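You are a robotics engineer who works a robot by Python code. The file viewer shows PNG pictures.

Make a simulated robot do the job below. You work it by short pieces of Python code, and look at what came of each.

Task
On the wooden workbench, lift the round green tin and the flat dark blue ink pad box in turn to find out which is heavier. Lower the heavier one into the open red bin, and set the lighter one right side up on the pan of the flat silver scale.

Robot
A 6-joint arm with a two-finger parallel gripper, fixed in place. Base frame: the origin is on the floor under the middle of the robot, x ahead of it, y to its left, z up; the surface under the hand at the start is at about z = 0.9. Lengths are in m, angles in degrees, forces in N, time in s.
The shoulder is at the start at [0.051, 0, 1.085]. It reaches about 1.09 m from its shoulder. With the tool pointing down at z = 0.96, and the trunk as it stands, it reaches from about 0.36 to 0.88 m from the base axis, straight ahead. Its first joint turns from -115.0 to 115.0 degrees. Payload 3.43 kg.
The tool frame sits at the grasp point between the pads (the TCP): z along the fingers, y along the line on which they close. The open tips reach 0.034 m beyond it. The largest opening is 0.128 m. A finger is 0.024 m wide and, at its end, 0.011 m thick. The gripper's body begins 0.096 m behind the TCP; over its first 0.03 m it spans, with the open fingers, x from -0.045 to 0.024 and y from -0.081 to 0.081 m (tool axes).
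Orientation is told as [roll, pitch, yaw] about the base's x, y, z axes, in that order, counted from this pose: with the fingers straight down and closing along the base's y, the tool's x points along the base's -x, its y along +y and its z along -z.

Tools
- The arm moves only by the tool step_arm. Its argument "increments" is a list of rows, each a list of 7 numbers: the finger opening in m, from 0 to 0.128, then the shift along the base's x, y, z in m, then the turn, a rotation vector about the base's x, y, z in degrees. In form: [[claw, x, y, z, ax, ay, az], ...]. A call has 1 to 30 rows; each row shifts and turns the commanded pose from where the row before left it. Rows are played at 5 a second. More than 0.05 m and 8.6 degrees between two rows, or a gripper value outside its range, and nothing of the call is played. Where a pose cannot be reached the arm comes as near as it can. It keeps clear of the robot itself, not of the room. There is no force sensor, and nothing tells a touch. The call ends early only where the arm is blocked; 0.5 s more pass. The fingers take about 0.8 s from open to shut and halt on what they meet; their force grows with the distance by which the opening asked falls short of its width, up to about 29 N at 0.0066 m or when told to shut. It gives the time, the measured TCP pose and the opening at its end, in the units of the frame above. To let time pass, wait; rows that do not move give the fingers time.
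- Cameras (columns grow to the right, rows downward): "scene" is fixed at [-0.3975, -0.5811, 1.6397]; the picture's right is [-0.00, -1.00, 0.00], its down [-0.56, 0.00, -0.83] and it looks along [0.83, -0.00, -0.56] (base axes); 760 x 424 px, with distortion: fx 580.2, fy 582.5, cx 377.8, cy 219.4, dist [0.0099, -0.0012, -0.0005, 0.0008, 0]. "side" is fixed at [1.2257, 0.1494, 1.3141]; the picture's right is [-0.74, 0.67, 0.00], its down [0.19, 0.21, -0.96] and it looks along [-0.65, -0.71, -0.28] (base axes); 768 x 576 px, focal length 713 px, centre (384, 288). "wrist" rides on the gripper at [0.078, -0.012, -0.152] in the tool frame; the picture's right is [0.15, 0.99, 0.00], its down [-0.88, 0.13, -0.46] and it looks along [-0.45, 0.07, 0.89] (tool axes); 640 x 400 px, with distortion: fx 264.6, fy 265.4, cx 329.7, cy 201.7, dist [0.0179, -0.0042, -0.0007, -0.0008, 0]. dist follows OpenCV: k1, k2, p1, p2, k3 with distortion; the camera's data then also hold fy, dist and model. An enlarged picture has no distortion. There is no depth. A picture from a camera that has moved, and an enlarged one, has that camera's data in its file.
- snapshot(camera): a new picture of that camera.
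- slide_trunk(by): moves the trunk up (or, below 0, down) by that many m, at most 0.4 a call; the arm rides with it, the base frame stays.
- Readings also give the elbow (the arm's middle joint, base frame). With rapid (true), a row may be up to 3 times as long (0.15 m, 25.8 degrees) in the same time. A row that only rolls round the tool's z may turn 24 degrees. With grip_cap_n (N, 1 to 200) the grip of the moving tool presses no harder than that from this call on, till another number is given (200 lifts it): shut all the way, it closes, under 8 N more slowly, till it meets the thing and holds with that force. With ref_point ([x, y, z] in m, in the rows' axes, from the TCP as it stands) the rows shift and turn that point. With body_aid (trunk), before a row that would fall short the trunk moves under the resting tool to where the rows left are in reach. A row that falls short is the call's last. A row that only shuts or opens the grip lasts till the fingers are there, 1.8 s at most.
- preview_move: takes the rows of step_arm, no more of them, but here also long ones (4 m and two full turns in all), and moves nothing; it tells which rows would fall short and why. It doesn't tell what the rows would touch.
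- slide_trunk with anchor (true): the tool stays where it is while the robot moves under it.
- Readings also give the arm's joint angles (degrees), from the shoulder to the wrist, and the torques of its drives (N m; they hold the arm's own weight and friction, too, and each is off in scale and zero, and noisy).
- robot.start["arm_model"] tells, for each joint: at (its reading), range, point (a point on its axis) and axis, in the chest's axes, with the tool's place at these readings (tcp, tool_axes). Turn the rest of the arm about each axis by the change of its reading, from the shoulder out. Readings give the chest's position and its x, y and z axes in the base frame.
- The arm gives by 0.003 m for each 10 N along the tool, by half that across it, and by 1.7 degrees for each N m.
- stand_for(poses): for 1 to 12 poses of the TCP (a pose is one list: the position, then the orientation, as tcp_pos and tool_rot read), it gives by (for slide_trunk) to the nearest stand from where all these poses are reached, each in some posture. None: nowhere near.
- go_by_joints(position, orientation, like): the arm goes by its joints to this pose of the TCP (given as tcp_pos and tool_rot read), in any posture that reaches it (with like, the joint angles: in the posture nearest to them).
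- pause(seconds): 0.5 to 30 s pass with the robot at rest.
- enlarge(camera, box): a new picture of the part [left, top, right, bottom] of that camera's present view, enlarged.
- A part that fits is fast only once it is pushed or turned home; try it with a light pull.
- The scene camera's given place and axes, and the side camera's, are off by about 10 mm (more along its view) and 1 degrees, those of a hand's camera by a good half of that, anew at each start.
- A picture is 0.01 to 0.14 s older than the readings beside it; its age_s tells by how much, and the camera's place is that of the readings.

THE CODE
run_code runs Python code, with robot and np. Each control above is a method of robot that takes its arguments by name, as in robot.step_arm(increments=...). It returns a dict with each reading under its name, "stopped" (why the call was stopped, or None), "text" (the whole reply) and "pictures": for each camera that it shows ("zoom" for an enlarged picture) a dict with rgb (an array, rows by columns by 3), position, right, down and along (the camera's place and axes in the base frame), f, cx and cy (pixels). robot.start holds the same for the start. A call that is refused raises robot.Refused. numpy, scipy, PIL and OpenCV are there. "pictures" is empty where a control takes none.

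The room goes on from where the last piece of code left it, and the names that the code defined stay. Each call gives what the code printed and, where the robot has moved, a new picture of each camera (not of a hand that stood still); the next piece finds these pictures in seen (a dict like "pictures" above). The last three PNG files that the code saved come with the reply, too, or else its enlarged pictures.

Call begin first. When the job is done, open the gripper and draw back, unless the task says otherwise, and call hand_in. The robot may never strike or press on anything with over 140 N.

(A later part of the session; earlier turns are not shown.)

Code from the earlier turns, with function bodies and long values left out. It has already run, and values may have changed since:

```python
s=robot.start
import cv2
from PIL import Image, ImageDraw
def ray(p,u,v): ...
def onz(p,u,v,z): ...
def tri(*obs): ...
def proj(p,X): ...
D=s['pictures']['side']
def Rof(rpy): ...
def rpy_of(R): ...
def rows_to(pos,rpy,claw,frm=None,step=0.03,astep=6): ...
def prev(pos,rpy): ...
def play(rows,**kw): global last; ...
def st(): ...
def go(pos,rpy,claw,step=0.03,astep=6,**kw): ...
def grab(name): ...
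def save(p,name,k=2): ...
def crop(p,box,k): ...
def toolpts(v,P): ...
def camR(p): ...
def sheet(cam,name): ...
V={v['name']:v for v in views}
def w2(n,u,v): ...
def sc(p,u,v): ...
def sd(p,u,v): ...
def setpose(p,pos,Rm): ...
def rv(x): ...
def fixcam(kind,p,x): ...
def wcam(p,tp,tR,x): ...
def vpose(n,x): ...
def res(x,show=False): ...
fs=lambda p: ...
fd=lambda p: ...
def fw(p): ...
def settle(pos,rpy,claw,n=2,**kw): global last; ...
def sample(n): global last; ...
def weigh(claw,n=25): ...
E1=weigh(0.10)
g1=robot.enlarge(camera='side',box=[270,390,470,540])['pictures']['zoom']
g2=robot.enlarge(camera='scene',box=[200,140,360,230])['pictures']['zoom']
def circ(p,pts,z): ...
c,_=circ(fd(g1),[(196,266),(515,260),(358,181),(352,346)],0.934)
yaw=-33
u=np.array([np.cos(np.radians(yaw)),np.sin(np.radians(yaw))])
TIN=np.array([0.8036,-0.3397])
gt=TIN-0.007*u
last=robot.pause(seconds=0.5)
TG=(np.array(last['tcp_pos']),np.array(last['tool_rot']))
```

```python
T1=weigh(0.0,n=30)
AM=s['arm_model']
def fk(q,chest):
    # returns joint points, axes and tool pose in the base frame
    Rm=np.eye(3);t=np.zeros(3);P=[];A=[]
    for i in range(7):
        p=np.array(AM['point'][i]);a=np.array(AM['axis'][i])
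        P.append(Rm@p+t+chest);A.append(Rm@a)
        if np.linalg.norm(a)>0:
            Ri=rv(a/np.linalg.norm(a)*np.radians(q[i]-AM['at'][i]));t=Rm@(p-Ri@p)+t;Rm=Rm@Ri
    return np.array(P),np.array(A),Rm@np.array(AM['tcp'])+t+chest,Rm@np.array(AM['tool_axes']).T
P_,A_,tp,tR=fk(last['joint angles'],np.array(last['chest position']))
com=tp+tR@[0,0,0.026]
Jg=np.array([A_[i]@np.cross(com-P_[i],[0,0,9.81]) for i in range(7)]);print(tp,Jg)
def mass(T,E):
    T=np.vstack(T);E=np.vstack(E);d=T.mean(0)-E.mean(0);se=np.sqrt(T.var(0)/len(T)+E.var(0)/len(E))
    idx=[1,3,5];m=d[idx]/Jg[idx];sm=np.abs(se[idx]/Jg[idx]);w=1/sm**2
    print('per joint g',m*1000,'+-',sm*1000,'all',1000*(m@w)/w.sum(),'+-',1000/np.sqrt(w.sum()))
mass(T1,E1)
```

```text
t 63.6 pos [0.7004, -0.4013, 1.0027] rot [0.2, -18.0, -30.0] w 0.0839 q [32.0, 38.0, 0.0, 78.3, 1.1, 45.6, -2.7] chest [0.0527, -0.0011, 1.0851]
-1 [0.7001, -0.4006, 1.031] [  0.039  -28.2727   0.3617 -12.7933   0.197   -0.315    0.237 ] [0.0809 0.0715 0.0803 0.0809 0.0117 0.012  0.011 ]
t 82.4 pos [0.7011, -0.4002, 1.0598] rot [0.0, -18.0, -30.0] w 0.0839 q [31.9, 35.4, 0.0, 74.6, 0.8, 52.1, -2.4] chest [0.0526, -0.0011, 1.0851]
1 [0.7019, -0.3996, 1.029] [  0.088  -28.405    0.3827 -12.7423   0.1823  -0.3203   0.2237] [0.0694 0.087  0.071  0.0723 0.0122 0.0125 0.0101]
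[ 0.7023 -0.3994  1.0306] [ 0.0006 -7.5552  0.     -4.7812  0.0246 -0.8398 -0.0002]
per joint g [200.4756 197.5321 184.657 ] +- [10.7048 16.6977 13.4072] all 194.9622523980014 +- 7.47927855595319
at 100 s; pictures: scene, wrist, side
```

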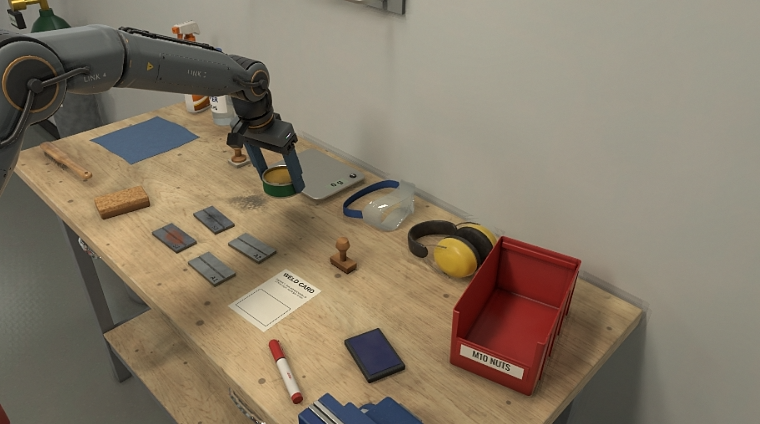

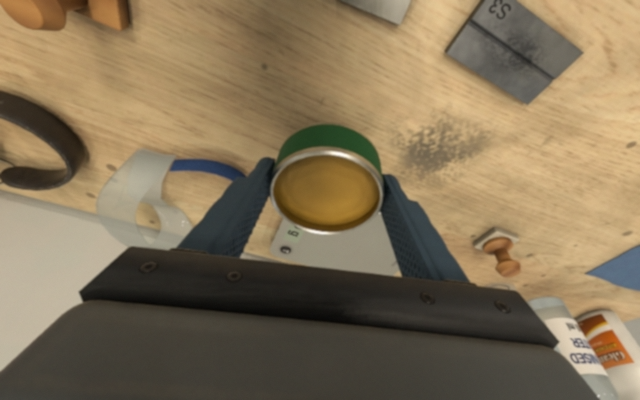

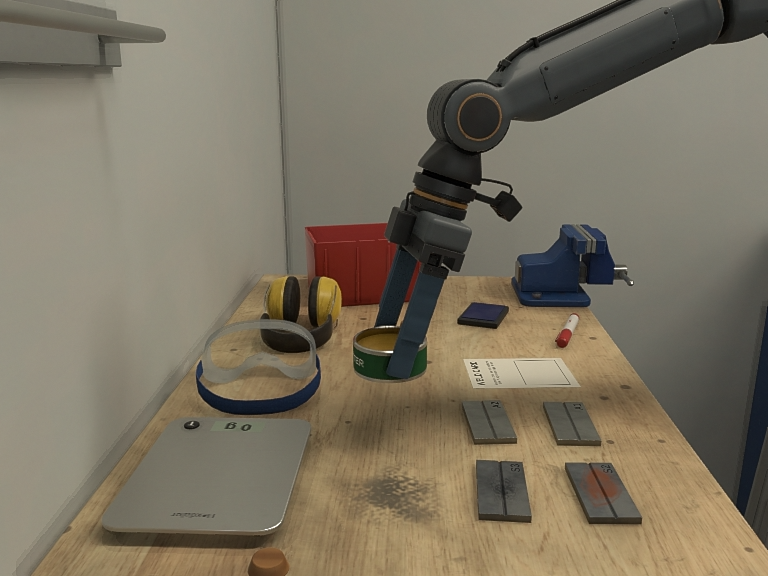

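```python
go(TG[0]+[0,0,0.05],TG[1],0.0,step=0.02);last=robot.pause(seconds=0.5)
go(TG[0]+[0,0,0.008],TG[1],0.0,step=0.01);last=robot.pause(seconds=0.5);st()
dz=TG[0][2]-0.0003-last['tcp_pos'][2]
play([[0,0,0,dz/4,0,0,0]]*4);last=robot.pause(seconds=0.5);st();print(last['joint torques'])
play([[0.09,0,0,0,0,0,0],[0.1,0,0,0,0,0,0],[0.115,0,0,0,0,0,0],[0.128,0,0,0,0,0,0]])
play([[0.128,0,0,0.015,0,0,0]]*7);st()
go([0.55,-0.45,1.10],[0,-18,-45],0.128)
go([0.29,-0.59,1.06],[0,-18,-63.5],0.128);last=robot.pause(seconds=0.5)
```

```text
t 102.3 pos [0.7966, -0.3352, 0.993] rot [0.1, -18.0, -33.3] w 0.0839 q [23.3, 46.7, 0.0, 64.1, -3.6, 51.4, 11.6] chest [0.0526, -0.0011, 1.0851]
t 104.2 pos [0.8012, -0.3352, 0.9507] rot [-0.2, -18.2, -32.6] w 0.0839 q [23.1, 49.4, 0.0, 65.3, -4.3, 47.4, 12.0] chest [0.0526, -0.0011, 1.0851]
t 104.7 pos [0.8012, -0.3353, 0.9507] rot [-0.2, -18.2, -32.6] w 0.0839 q [23.1, 49.4, 0.0, 65.3, -4.3, 47.4, 12.0] chest [0.0526, -0.0011, 1.0851]
t 106.2 pos [0.8021, -0.3343, 0.9436] rot [-0.2, -18.2, -32.6] w 0.0839 q [23.0, 49.8, 0.0, 65.5, -4.4, 46.8, 12.1] chest [0.0526, -0.0011, 1.0851]
[0.27, -32.65, 0.63, -13.27, -0.01, -0.38, 0.15]
t 110.3 pos [0.8019, -0.3354, 1.0486] rot [-0.2, -18.2, -32.6] w 0.1279 q [23.1, 45.3, 0.0, 58.9, -3.7, 57.8, 11.0] chest [0.0526, -0.0011, 1.0851]
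t 112.8 pos [0.5482, -0.4478, 1.0993] rot [0.4, -18.0, -45.2] w 0.1279 q [41.8, 20.9, 0.0, 92.0, -0.9, 49.0, 3.8] chest [0.0525, -0.0011, 1.0851]
t 115.1 pos [0.2896, -0.5945, 1.0608] rot [0.0, -18.0, -63.2] w 0.1279 q [68.7, 19.2, 0.0, 100.0, 2.6, 43.0, -7.1] chest [0.0526, -0.0011, 1.0851]
at 116 s; pictures: scene, wrist, side
```

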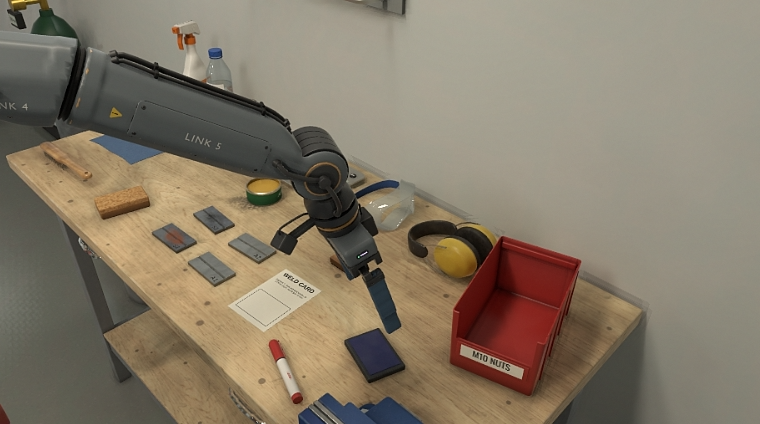

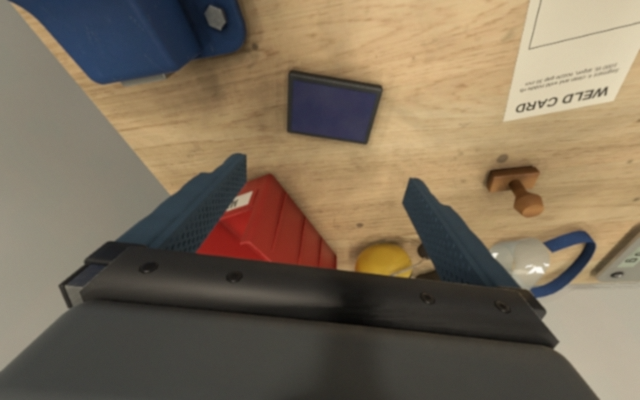

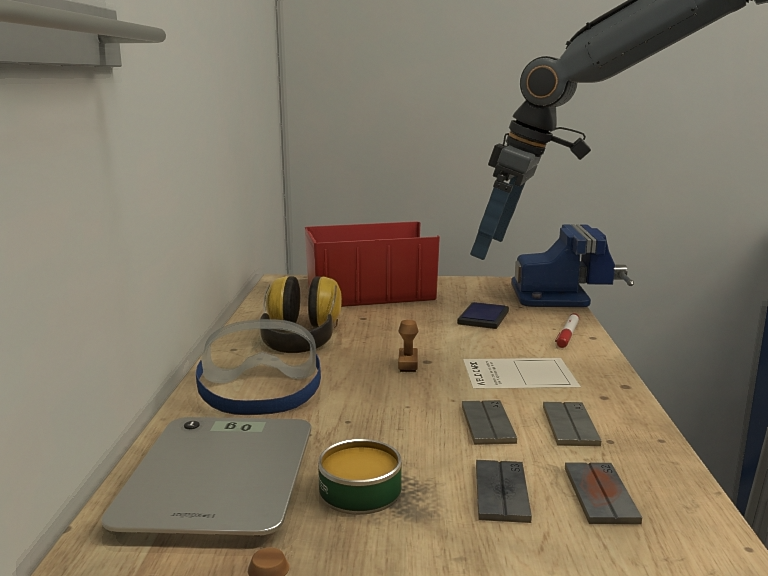

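```python
w=fw(seen['wrist'])
C=np.array([onz(w,u_,v_,0.908) for u_,v_ in [(289,70),(383,86),(367,144),(287,132)]]);print(C,C.mean(0))
print('vise base',onz(w,245,45,0.91),onz(w,165,78,0.91), 'vise body',tri((fd(D),516,257),(w,98,82)))
PAD=np.array([0.2955,-0.6055]);yawp=-63.3;up=np.array([np.cos(np.radians(yawp)),np.sin(np.radians(yawp))])
gp=PAD-0.007*up
go([*gp,0.965],[0,-18,yawp],0.128,step=0.015);last=robot.pause(seconds=0.5);st()
robot.enlarge(camera='side',box=[420,250,560,355]);robot.enlarge(camera='scene',box=[300,300,460,400]);
```

```text
[[ 0.235  -0.5948  0.908 ]
 [ 0.3226 -0.5513  0.908 ]
 [ 0.3545 -0.6144  0.908 ]
 [ 0.2665 -0.6586  0.908 ]] [ 0.2947 -0.6048  0.908 ]
vise base [ 0.1902 -0.5988  0.91  ] [ 0.1329 -0.6776  0.91  ] vise body (array([ 0.1024, -0.6842,  0.9609]), [0.0025044663662040475, 0.002504466366203835])
t 117.5 pos [0.2934, -0.5958, 0.9643] rot [-0.1, -17.9, -63.6] w 0.1279 q [68.4, 26.0, 0.0, 104.6, 2.6, 31.6, -6.8] chest [0.0525, -0.0011, 1.0851]
t 118.0 pos [0.2934, -0.5957, 0.9644] rot [-0.1, -17.8, -63.6] w 0.1279 q [68.4, 26.0, 0.0, 104.6, 2.6, 31.6, -6.7] chest [0.0525, -0.0011, 1.0851]
at 118 s; pictures: scene, wrist, side, 222_zoom.png, 223_zoom.png
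```

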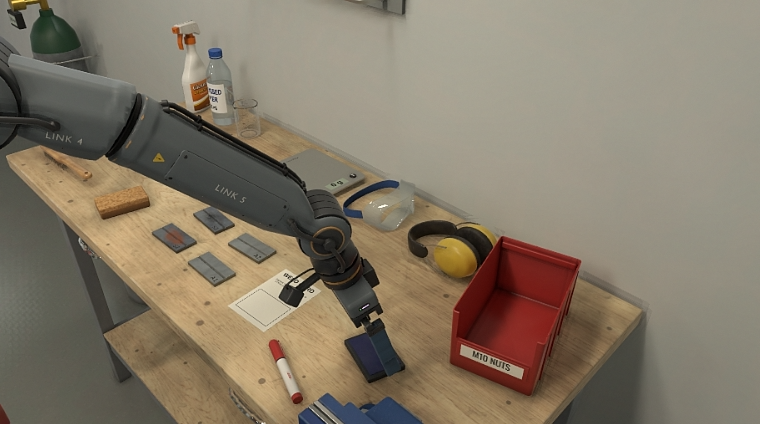

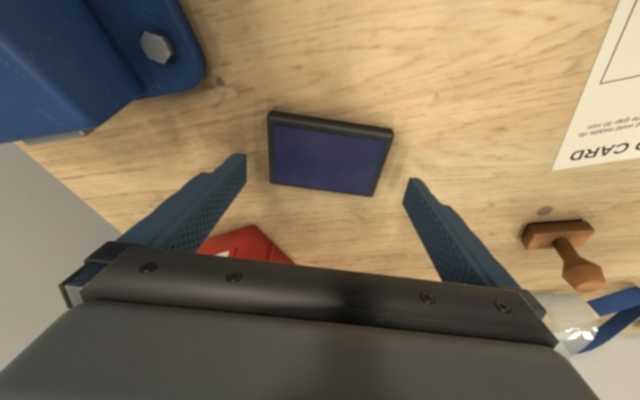

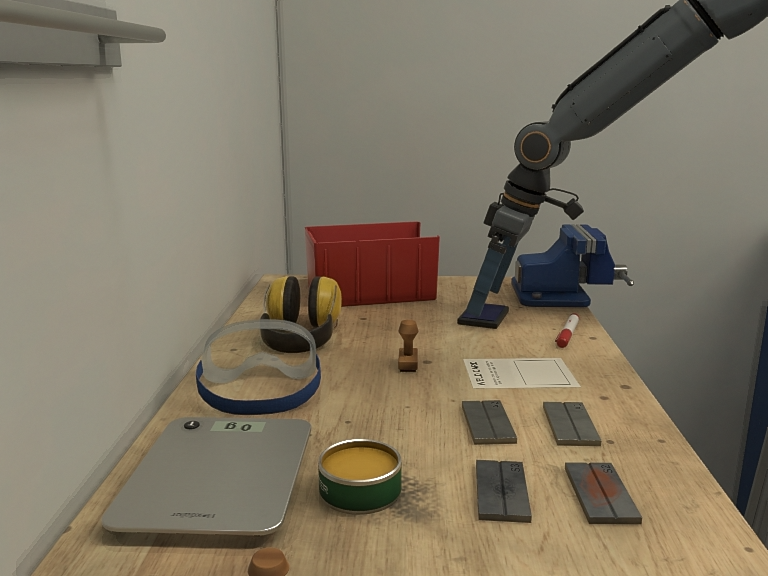

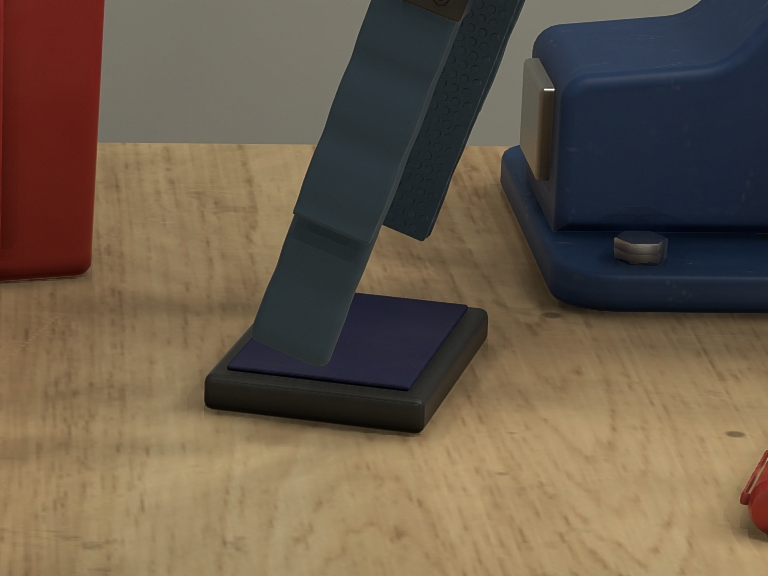

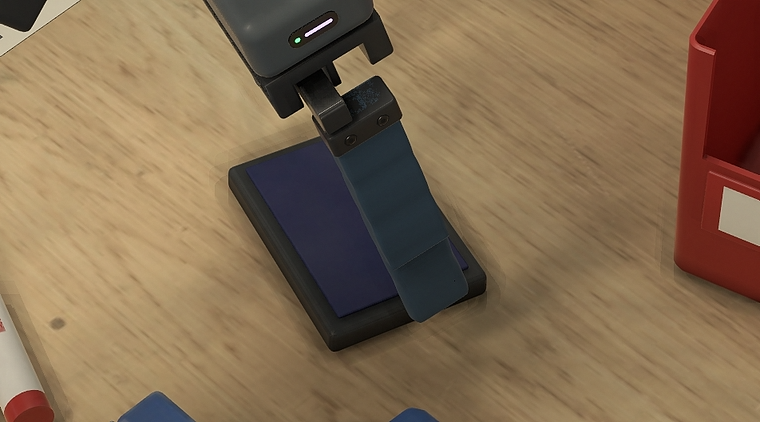

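```python
def meas(n=3):
    global last
    P=[];Q=[]
    for i in range(n):
        last=robot.pause(seconds=0.5);P.append(last['tcp_pos']);Q.append(last['tool_rot'])
    return np.mean(P,0),np.mean(Q,0)
gp=np.array([0.295,-0.605])-0.007*up
go([*gp,0.946],[0,-18,yawp],0.128,step=0.006);p,q=meas(1);print(p,q)
go([*gp,0.939],[0,-18,yawp],0.128,step=0.003);p,q=meas(1);print(p,q,last['joint torques'])
h1=robot.enlarge(camera='side',box=[440,270,530,338])['pictures']['zoom'];h2=robot.enlarge(camera='scene',box=[330,330,440,400])['pictures']['zoom']
```

```text
t 119.1 pos [0.2928, -0.5994, 0.9451] rot [-0.1, -17.8, -63.6] w 0.1279 q [68.6, 27.8, 0.0, 104.7, 2.8, 29.7, -7.2] chest [0.0525, -0.0012, 1.0851]
[ 0.2929 -0.5994  0.9453] [ -0.1 -17.8 -63.6]
t 120.5 pos [0.291, -0.5984, 0.9402] rot [0.0, -18.3, -63.1] w 0.1279 q [68.8, 27.9, 0.0, 105.6, 3.7, 28.2, -8.5] chest [0.0525, -0.0011, 1.0851]
[ 0.2911 -0.5984  0.9404] [  0.  -18.3 -63.1] [0.44, -21.76, 0.14, -10.43, 0.29, -0.2, 0.22]
at 121 s; pictures: scene, wrist, side, 229_zoom.png, 230_zoom.png
```

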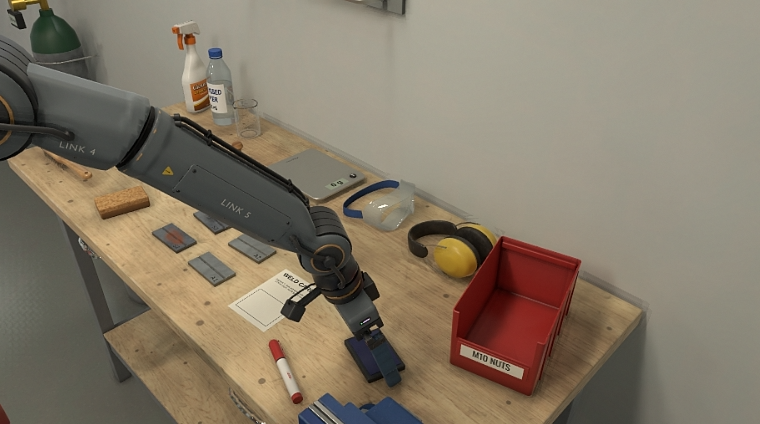

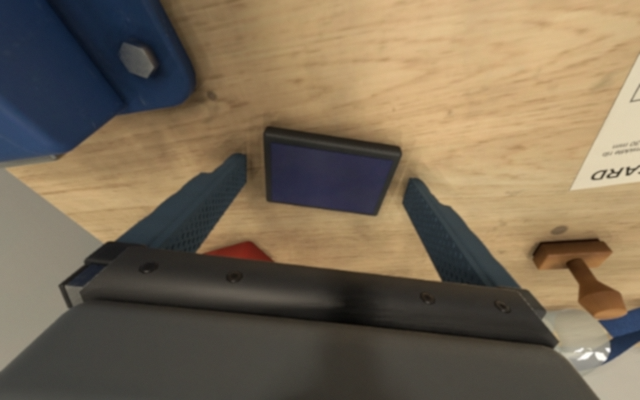

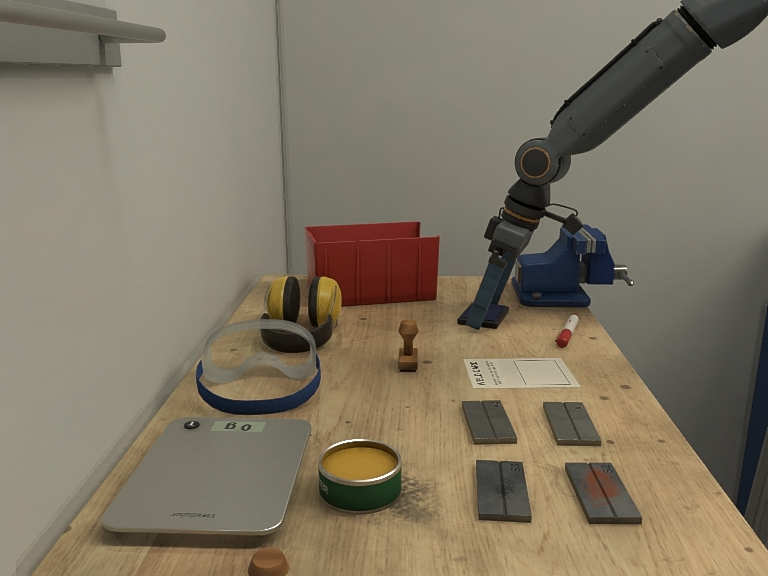

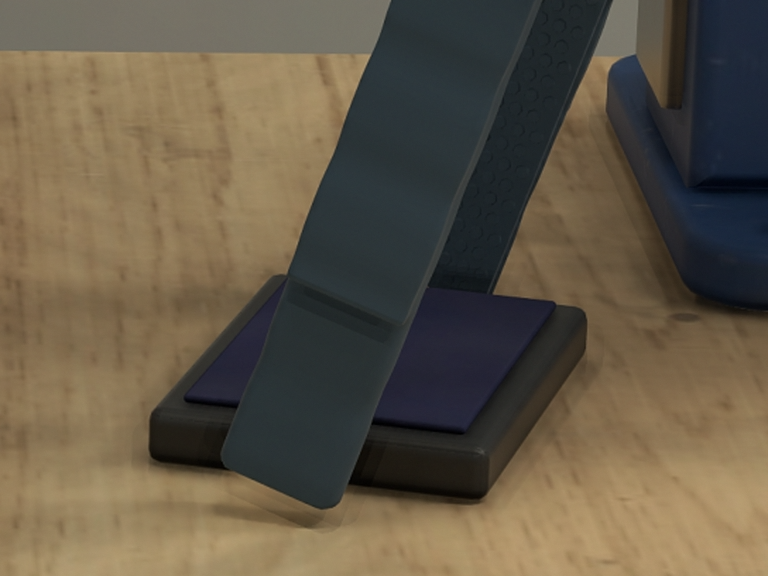

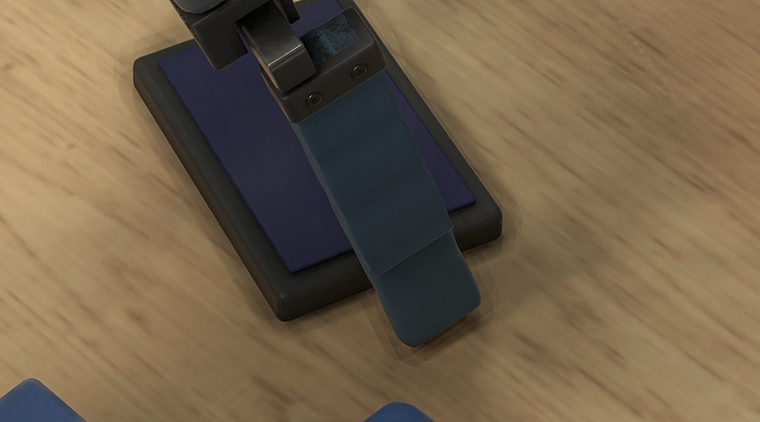

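```python
play([[0.128,0.003*0.893,0.003*0.449,-0.0025,0,0,0],[0.12,0,0,0,0,0,0],[0.11,0,0,0,0,0,0]]);p,q=meas(1);print(p,q,last['joint torques'])
play([[0.0,0,0,0,0,0,0]]*3,grip_cap_n=22);p,q=meas(1);st()
PG=(p,q)
if last['gripper_width']>0.085:
    play([[0.0,0,0,0.004,0,0,0]]*3+[[0.0,0,0,0.008,0,0,0]]*4);meas(1);st()
robot.enlarge(camera='side',box=[430,250,550,340]);
```

```text
[ 0.2934 -0.5957  0.9369] [  0.  -18.3 -63.1] [0.17, -21.36, 0.94, -10.15, 0.15, -0.08, 0.12]
t 125.0 pos [0.2933, -0.5956, 0.9369] rot [0.0, -18.3, -63.1] w 0.0994 q [68.5, 28.0, 0.0, 105.7, 3.5, 28.0, -8.1] chest [0.0525, -0.0011, 1.0851]
t 127.4 pos [0.2918, -0.5968, 0.9827] rot [0.0, -18.3, -63.1] w 0.0994 q [68.7, 24.5, 0.0, 104.2, 3.1, 33.2, -7.7] chest [0.0525, -0.0011, 1.0851]
at 127 s; pictures: scene, wrist, side, 238_zoom.png
```

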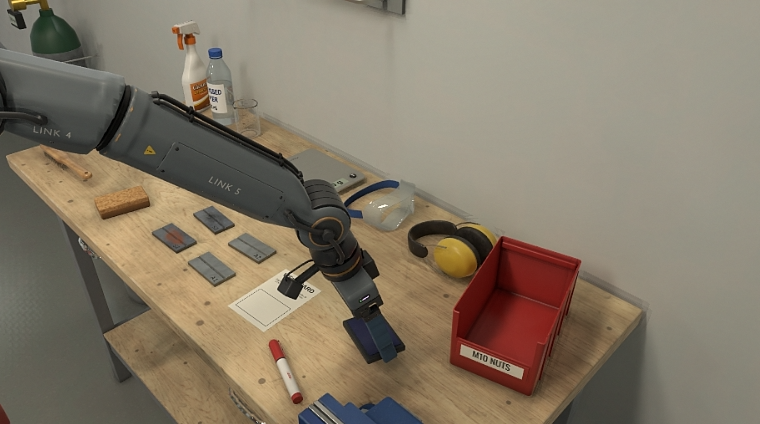

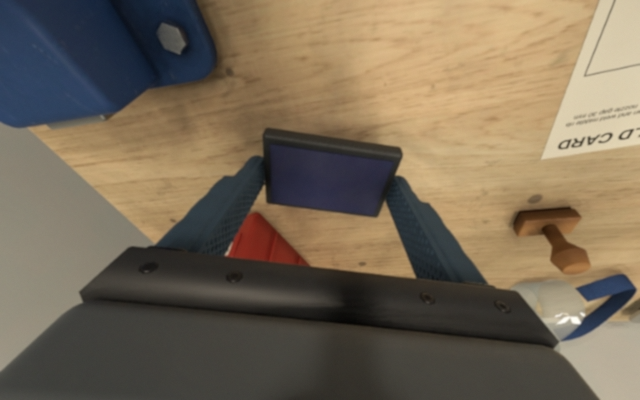

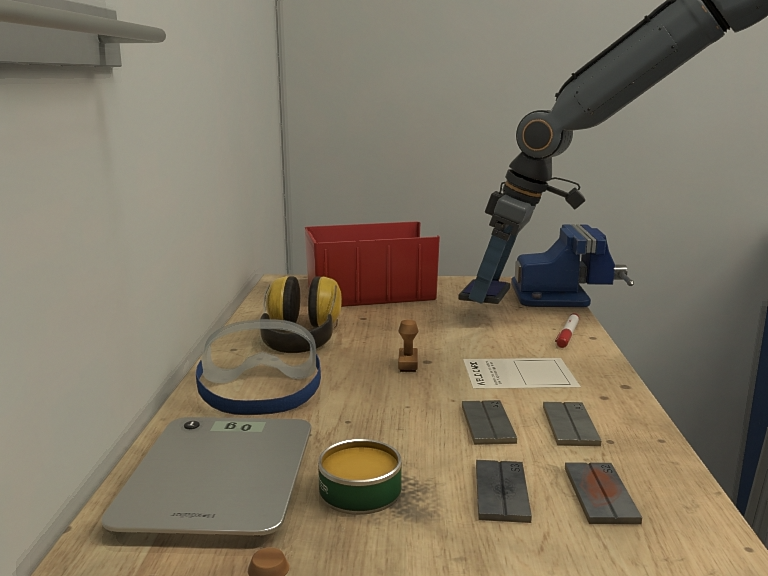

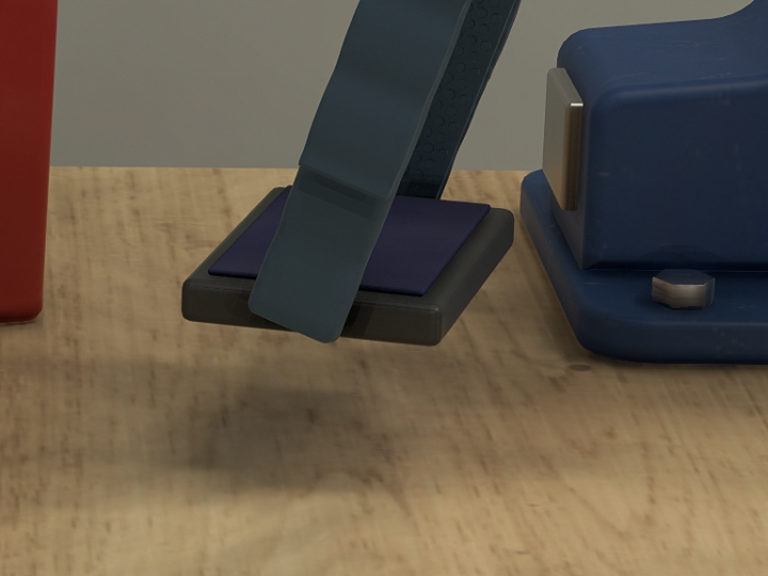

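```python
go([0.30,-0.59,1.08],[0,-18,-63],0.0,step=0.02)
go([0.68,-0.40,1.08],[0,-18,-30],0.0,step=0.025)
P1=weigh(0.0,n=30)
print('pad');mass(P1,E1);print('tin');mass(T1,E1);print('tin-pad');mass(T1,P1)
```

```text
t 128.8 pos [0.3002, -0.5915, 1.08] rot [0.0, -18.3, -63.1] w 0.0994 q [67.6, 18.0, 0.0, 98.9, 1.9, 44.8, -5.5] chest [0.0525, -0.0012, 1.0851]
t 132.9 pos [0.6828, -0.3978, 1.08] rot [0.2, -18.1, -30.1] w 0.0994 q [32.6, 32.1, 0.0, 77.4, 1.2, 52.4, -3.2] chest [0.0525, -0.0011, 1.0852]
t 134.3 pos [0.6973, -0.4011, 0.9985] rot [-0.1, -17.9, -29.8] w 0.0994 q [32.1, 38.0, 0.0, 78.8, 0.8, 45.4, -2.6] chest [0.0525, -0.0011, 1.0852]
-1 [0.6999, -0.4028, 1.0288] [  0.1233 -27.6433   0.3133 -12.213    0.1833  -0.2543   0.2487] [0.0758 0.0675 0.0672 0.083  0.0122 0.0107 0.0098]
t 152.9 pos [0.6968, -0.4007, 1.0606] rot [-0.1, -17.8, -30.0] w 0.0994 q [31.9, 35.2, 0.0, 74.9, 0.6, 52.1, -2.3] chest [0.0526, -0.0011, 1.0852]
1 [0.6964, -0.3983, 1.0302] [  0.1557 -27.405    0.3187 -12.0527   0.1877  -0.2333   0.211 ] [0.0816 0.0818 0.0807 0.0731 0.0103 0.0115 0.01  ]
pad
per joint g [92.647  64.7192 96.7345] +- [10.5475 16.9743 12.7467] all 88.79123330595952 +- 7.329595878016752
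tin
per joint g [200.4756 197.5321 184.657 ] +- [10.7048 16.6977 13.4072] all 194.9622523980014 +- 7.47927855595319
tin-pad
per joint g [107.8286 132.8128  87.9224] +- [10.4999 16.3633 14.0381] all 107.39775963396086 +- 7.47862266285363
at 171 s; pictures: scene, wrist, side
```

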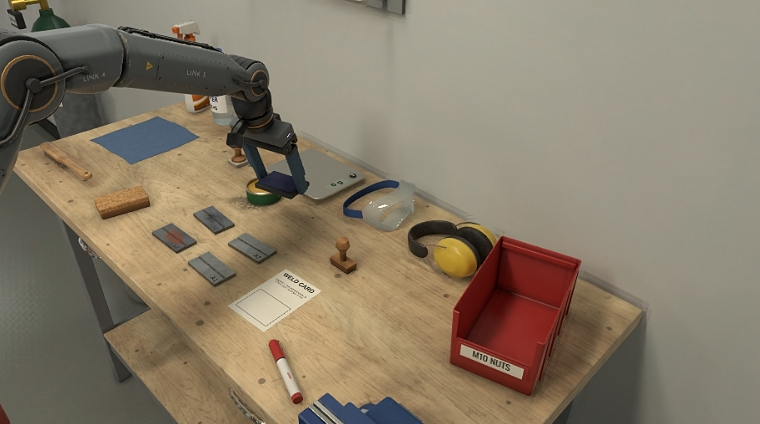

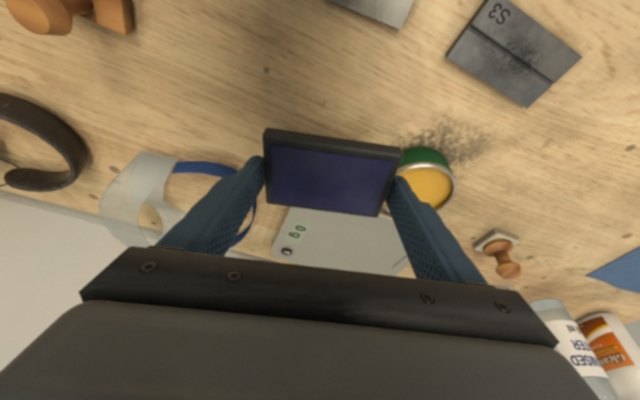

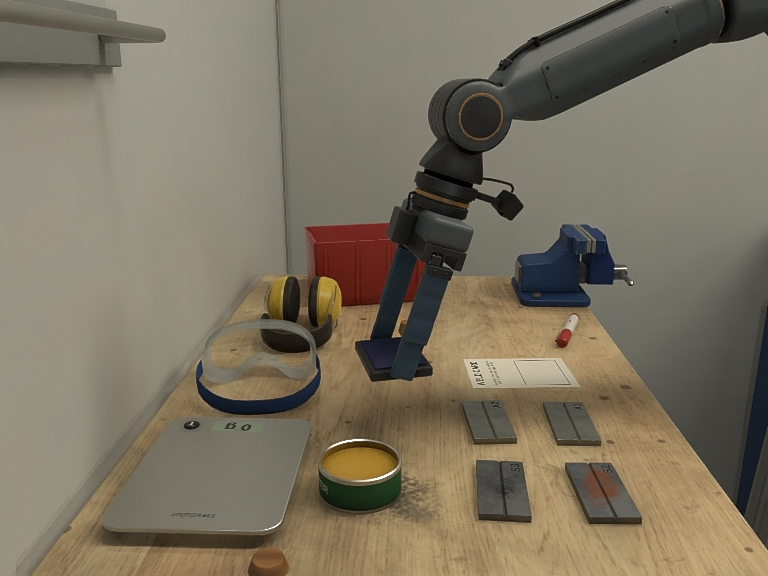

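```python
def topview(p,z,x0,x1,y0,y1,k=2000):
    xs=np.arange(x0,x1,1/k);ys=np.arange(y1,y0,-1/k);XX,YY=np.meshgrid(xs,ys)
    Pw=np.stack([XX.ravel(),YY.ravel(),np.full(XX.size,z)],1)
    uv=proj(p,Pw)-np.zeros((2,1))
    im=cv2.remap(p['rgb'],uv[0].reshape(XX.shape).astype(np.float32),uv[1].reshape(XX.shape).astype(np.float32),cv2.INTER_CUBIC)
    im=Image.fromarray(im);d=ImageDraw.Draw(im)
    for x in np.arange(np.ceil(x0*20)/20,x1,0.05): d.line([((x-x0)*k,0),((x-x0)*k,im.height)],fill=(0,255,255));d.text(((x-x0)*k+2,2),f'{x:.2f}',fill=(0,0,0))
    for y in np.arange(np.ceil(y0*20)/20,y1,0.05): d.line([(0,(y1-y)*k),(im.width,(y1-y)*k)],fill=(0,255,255));d.text((2,(y1-y)*k+2),f'{y:.2f}',fill=(0,0,0))
    return im
topview(fw(V['D']['wrist']),0.9,0.5,1.05,-0.65,-0.2,1600).save('top.png')
topview(fw(V['B']['wrist']),1.023,0.15,0.55,-1.02,-0.68,2000).save('topbin.png')
b1=robot.enlarge(camera='scene',box=[430,225,610,400])['pictures']['zoom'];save(b1,'b1.png',1)
```

```text
at 171 s; pictures: top.png, topbin.png, b1.png
```

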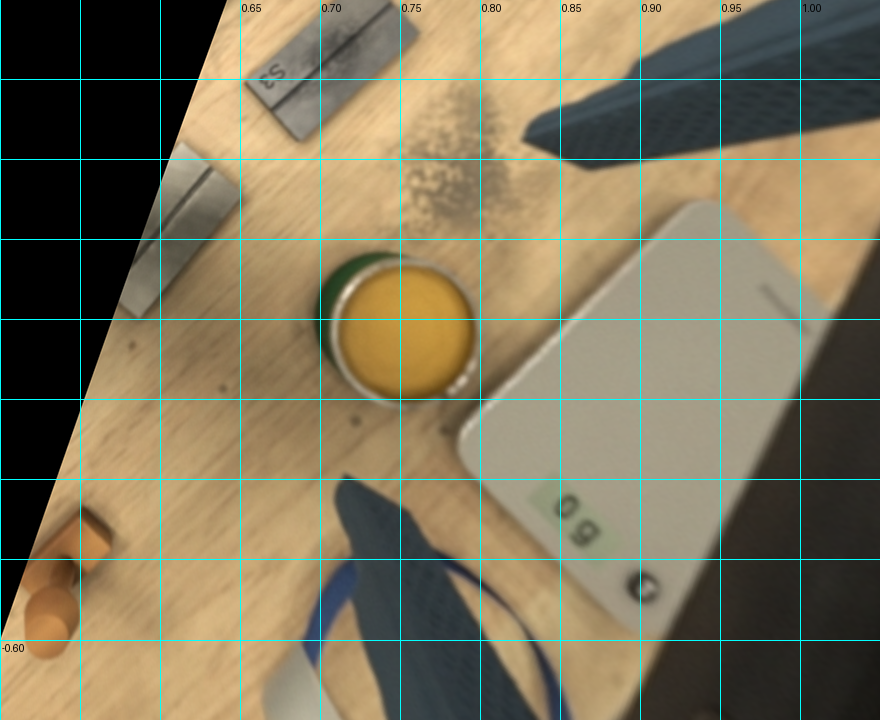

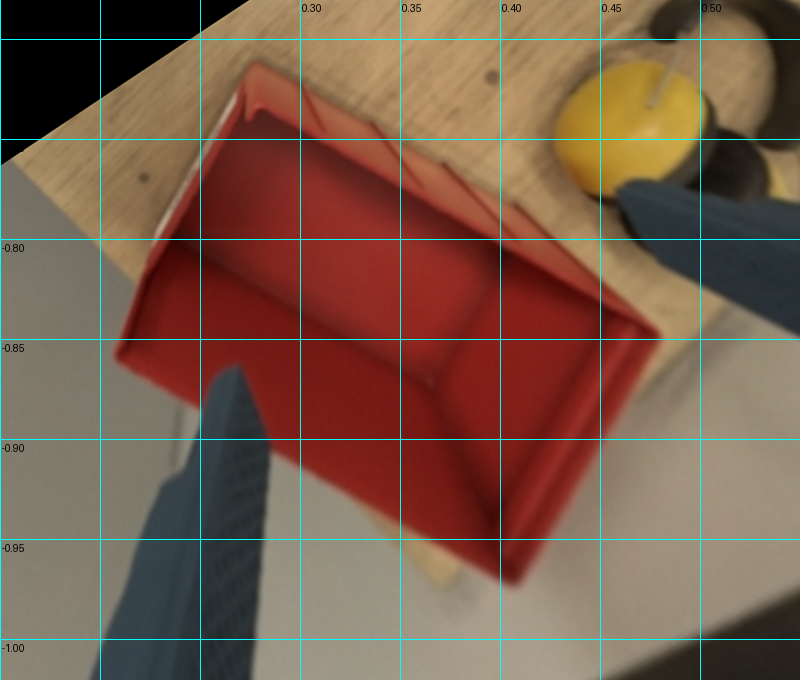

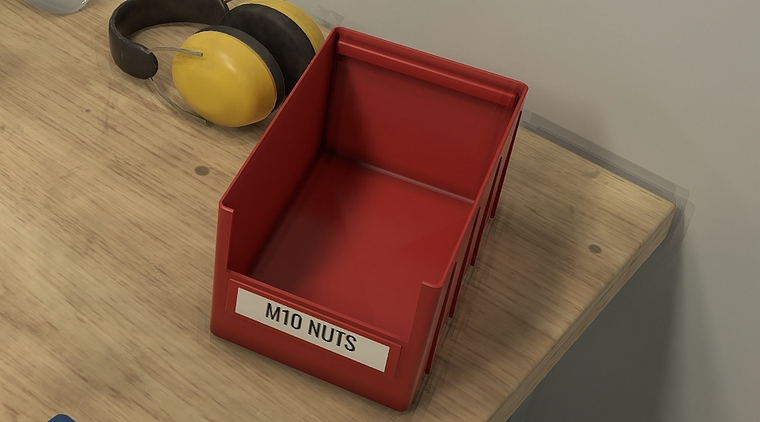

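```python
yk=-30;uk=np.array([np.cos(np.radians(yk)),np.sin(np.radians(yk))])
gk=np.array([0.675,-0.445])-0.009*uk
go([*gk,1.0],[0,-18.3,yk],0.0,step=0.015)
go([*gk,0.948],[0,-18.3,yk],0.0,step=0.01);p,q=meas(1);print(p,q)
dz=0.9375-p[2]
play([[0,0,0,dz/5,0,0,0]]*5);p,q=meas(1);print(p,q,last['joint torques'])
robot.enlarge(camera='side',box=[310,340,470,460]);
```

```text
t 171.9 pos [0.6683, -0.4422, 0.9985] rot [-0.1, -18.3, -29.8] w 0.0994 q [36.2, 37.5, 0.0, 79.9, 2.6, 44.4, -7.9] chest [0.0526, -0.0011, 1.0851]
t 173.5 pos [0.668, -0.4397, 0.9477] rot [0.0, -18.7, -29.9] w 0.0994 q [36.1, 40.2, 0.0, 82.8, 3.3, 38.4, -8.5] chest [0.0526, -0.0011, 1.0851]
[ 0.668  -0.4397  0.9478] [  0.  -18.7 -29.9]
[ 0.6667 -0.4399  0.9377] [  0.  -18.7 -29.9] [-0.07, -28.83, 1.32, -11.15, 0.19, -0.1, 0.22]
at 176 s; pictures: scene, wrist, side, 315_zoom.png
```

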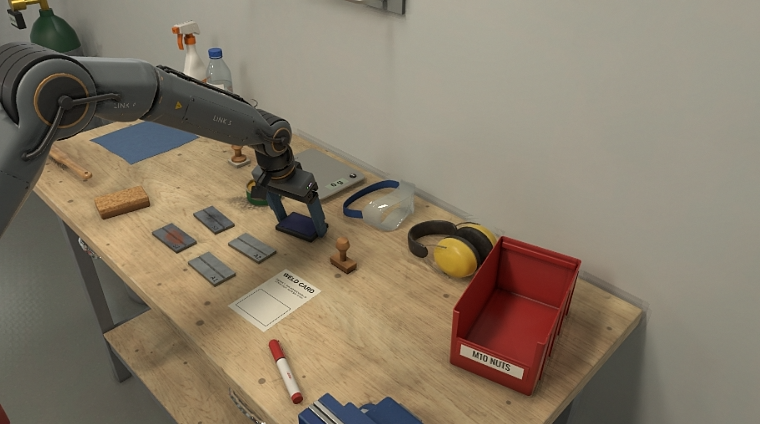

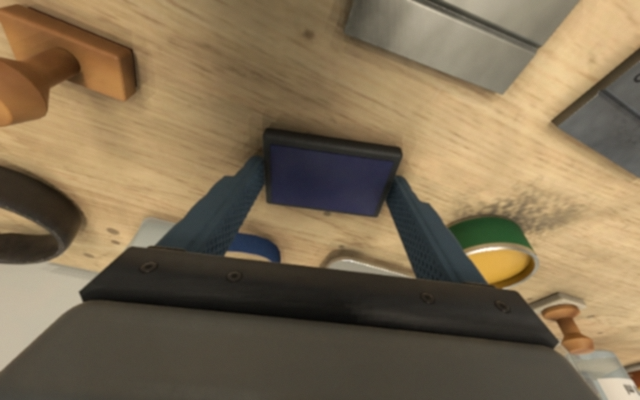

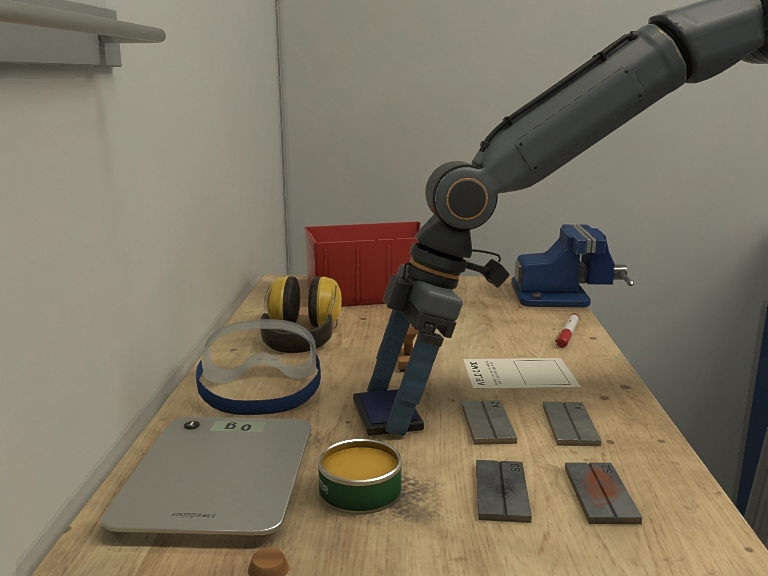

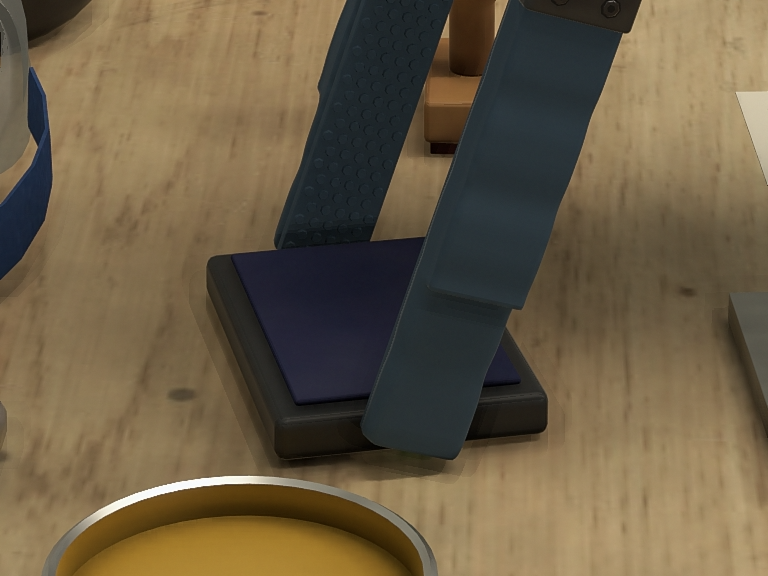

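```python
play([[0.105,0,0,0,0,0,0],[0.112,0,0,0,0,0,0],[0.12,0,0,0,0,0,0],[0.128,0,0,0,0,0,0]])
play([[0.128,0,0,0.005,0,0,0]]*2+[[0.128,0,0,0.015,0,0,0]]*5);st()
last=robot.slide_trunk(by=0.13);st()
BC=np.array([0.3425,-0.8506]);ba=np.array([0.869,-0.494]);bb=np.array([0.494,0.869])
yb=-116;ub=np.array([np.cos(np.radians(yb)),np.sin(np.radians(yb))])
gb=BC-0.025*ba-0.008*ub;print(gb)
meas(1)
rows=rows_to([0.45,-0.62,1.11],[0,-20,-80],0.128,step=0.08,astep=15)
rows+=rows_to([*gb,1.11],[0,-20,yb],0.128,frm=([0.45,-0.62,1.11],[0,-20,-80]),step=0.08,astep=15)
rows+=rows_to([*gb,0.945],[0,-20,yb],0.128,frm=([*gb,1.11],[0,-20,yb]),step=0.04)
print(robot.preview_move(increments=[[float(x) for x in r] for r in rows])['text'])
go([0.79,-0.33,1.01],[0,-20,-30],0.128,step=0.02);meas(1)
g1=robot.enlarge(camera='side',box=[270,390,470,540])['pictures']['zoom']
```

```text
t 179.4 pos [0.666, -0.4389, 1.022] rot [0.0, -18.7, -30.4] w 0.1281 q [36.1, 35.7, 0.0, 79.5, 2.6, 46.2, -7.1] chest [0.0526, -0.0011, 1.0851]
t 181.6 pos [0.6683, -0.4389, 1.1518] rot [0.1, -18.8, -30.4] w 0.1281 q [34.4, 40.0, 0.0, 71.9, 1.7, 49.5, -4.9] chest [0.0156, -0.0004, 1.2143]
[ 0.3243 -0.8311]
every row is in reach
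t 184.7 pos [0.7882, -0.3298, 1.011] rot [-0.1, -19.6, -29.9] w 0.1281 q [22.2, 56.0, 0.0, 63.0, -4.0, 41.6, 10.3] chest [0.0156, -0.0003, 1.2144]
at 185 s; pictures: scene, wrist, side, 324_zoom.png
```

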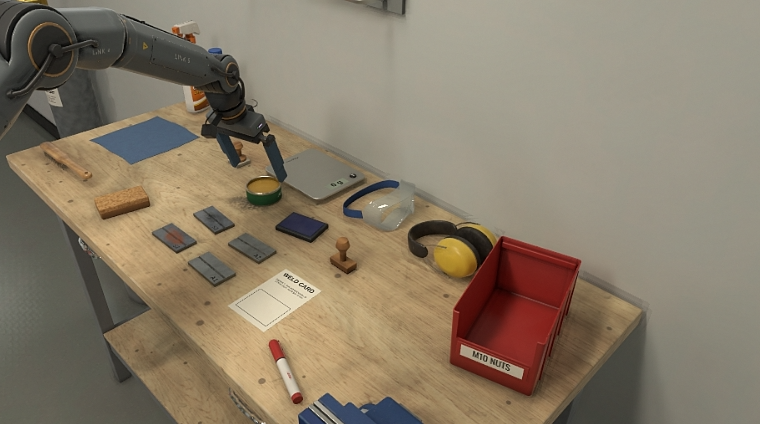

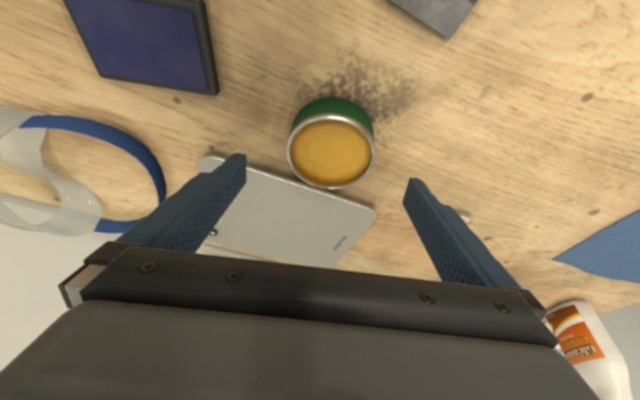

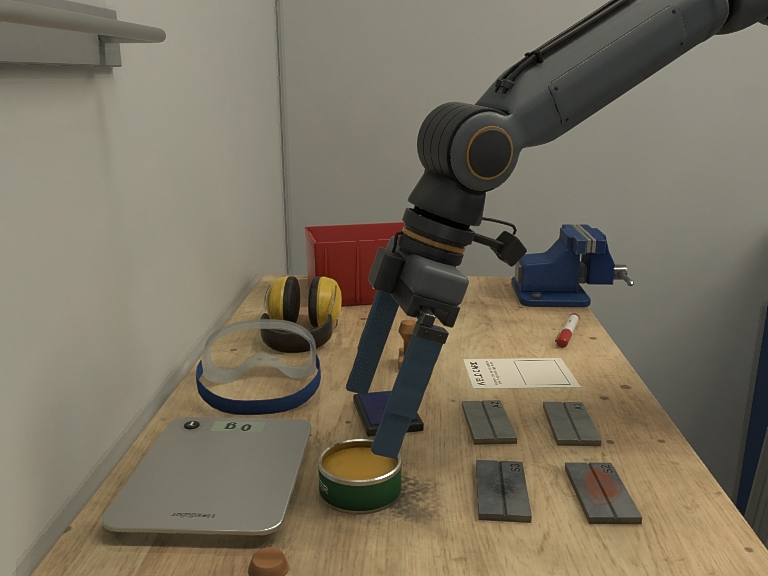

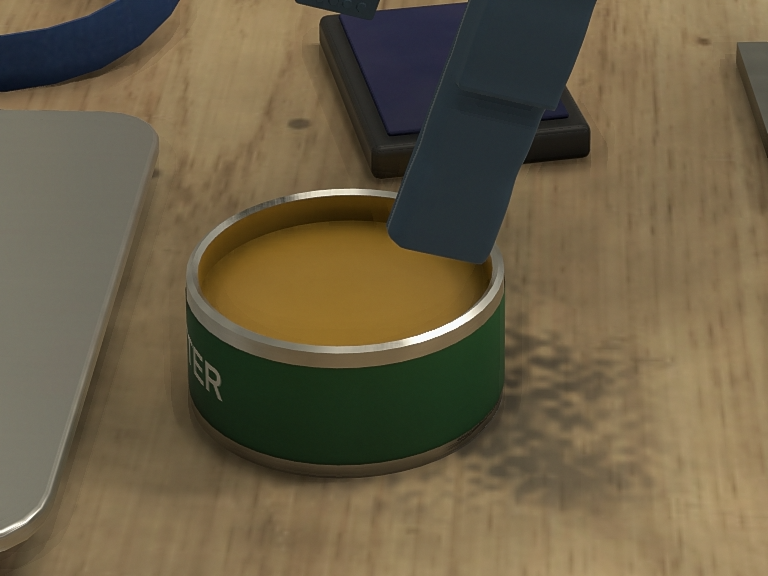

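```python
c1,_=circ(fd(g1),[(185,274),(505,268),(348,189),(342,355)],0.935);c2,_=circ(fw(seen['wrist']),[(286,151),(376,151),(331,113),(331,189)],0.935);print(c1,c2)
TIN=(c1+c2)/2;yaw=-30;u=np.array([np.cos(np.radians(yaw)),np.sin(np.radians(yaw))])
gt=TIN-0.009*u
go([*gt,0.96],[0,-20,yaw],0.128,step=0.01);meas(1)
go([*gt,0.949],[0,-20,yaw],0.128,step=0.005);p,q=meas(1);print(gt,p,q)
robot.enlarge(camera='side',box=[270,390,470,540]);
```

```text
[ 0.8088 -0.3374] [ 0.8095 -0.3359]
t 186.7 pos [0.8023, -0.3338, 0.9607] rot [0.4, -19.8, -30.1] w 0.1281 q [22.2, 61.7, 0.0, 59.3, -3.8, 39.3, 10.3] chest [0.0158, -0.0004, 1.2143]
t 188.1 pos [0.8032, -0.3324, 0.9468] rot [-0.2, -20.2, -29.9] w 0.1281 q [22.0, 62.5, 0.0, 59.7, -4.8, 38.0, 11.2] chest [0.0157, -0.0004, 1.2144]
[ 0.8013 -0.3321] [ 0.803  -0.3325  0.9471] [ -0.2 -20.2 -29.9]
at 189 s; pictures: scene, wrist, side, 330_zoom.png
```

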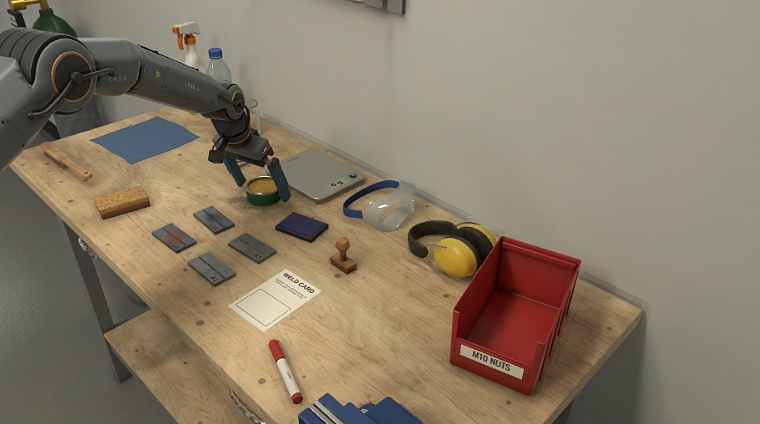

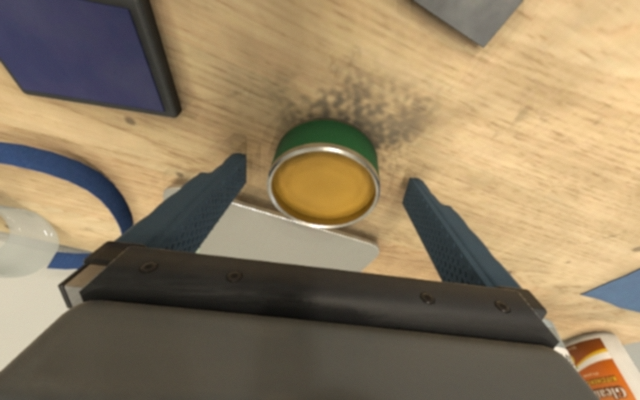

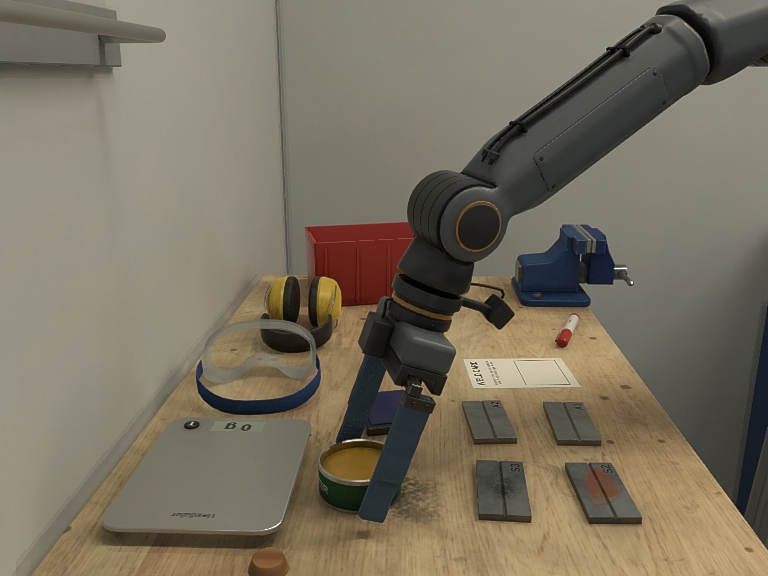

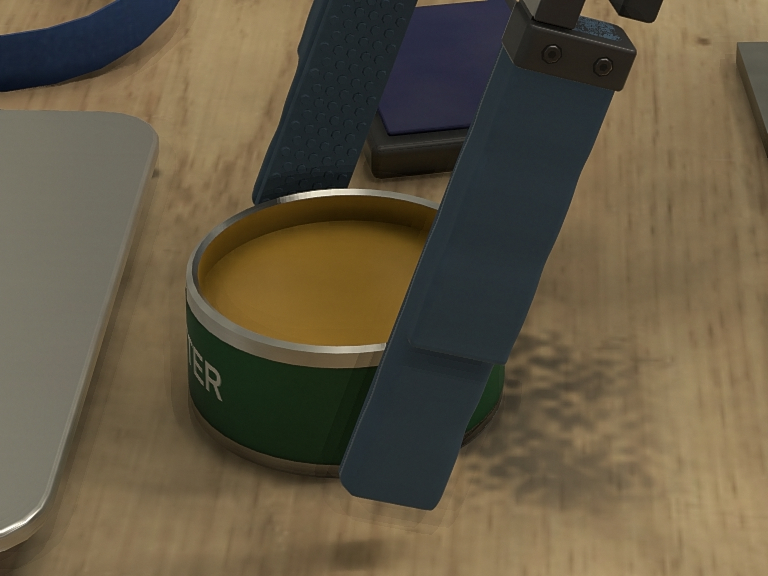

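```python
play([[0.11,-0.001,0.0003,0.001,0,0,0],[0.095,0,0,0,0,0,0]],grip_cap_n=20)
play([[0.0,0,0,0,0,0,0]]*3,grip_cap_n=20);TG=meas(1);st()
assert last['gripper_width']>0.078
play([[0.0,0,0,0.005,0,0,0]]*2+[[0.0,0,0,0.012,0,0,0]]*4)
go([0.76,-0.35,1.11],[0,-20,-32],0.0,step=0.02)
assert last['gripper_width']>0.078
go([0.47,-0.62,1.12],[0,-20,-80],0.0,step=0.02,astep=3)
go([*gb,1.11],[0,-20,yb],0.0,step=0.018,astep=3);p,q=meas(1);print(p,q)
robot.enlarge(camera='scene',box=[380,150,660,400]);robot.enlarge(camera='side',box=[270,130,500,320]);
```

```text
t 192.4 pos [0.8006, -0.3317, 0.9485] rot [-0.2, -20.2, -29.9] w 0.0834 q [22.0, 62.1, 0.0, 60.2, -4.7, 37.8, 11.2] chest [0.0156, -0.0004, 1.2144]
t 195.9 pos [0.758, -0.3521, 1.1097] rot [0.0, -19.8, -32.2] w 0.0834 q [24.5, 46.8, 0.0, 66.0, -3.5, 47.6, 9.4] chest [0.0158, -0.0005, 1.2143]
t 200.3 pos [0.4687, -0.6188, 1.1201] rot [0.2, -20.0, -79.9] w 0.0834 q [50.7, 39.5, 0.0, 77.7, -13.3, 45.8, 37.1] chest [0.0158, -0.0004, 1.2144]
t 203.7 pos [0.3276, -0.8317, 1.1081] rot [-0.1, -20.4, -115.8] w 0.0834 q [65.0, 70.4, 0.0, 21.4, -16.3, 75.6, 53.1] chest [0.0156, -0.0006, 1.2144]
[ 0.3279 -0.8316  1.1082] [  -0.1  -20.4 -115.7]
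at 204 s; pictures: scene, wrist, side, 340_zoom.png, 341_zoom.png
```

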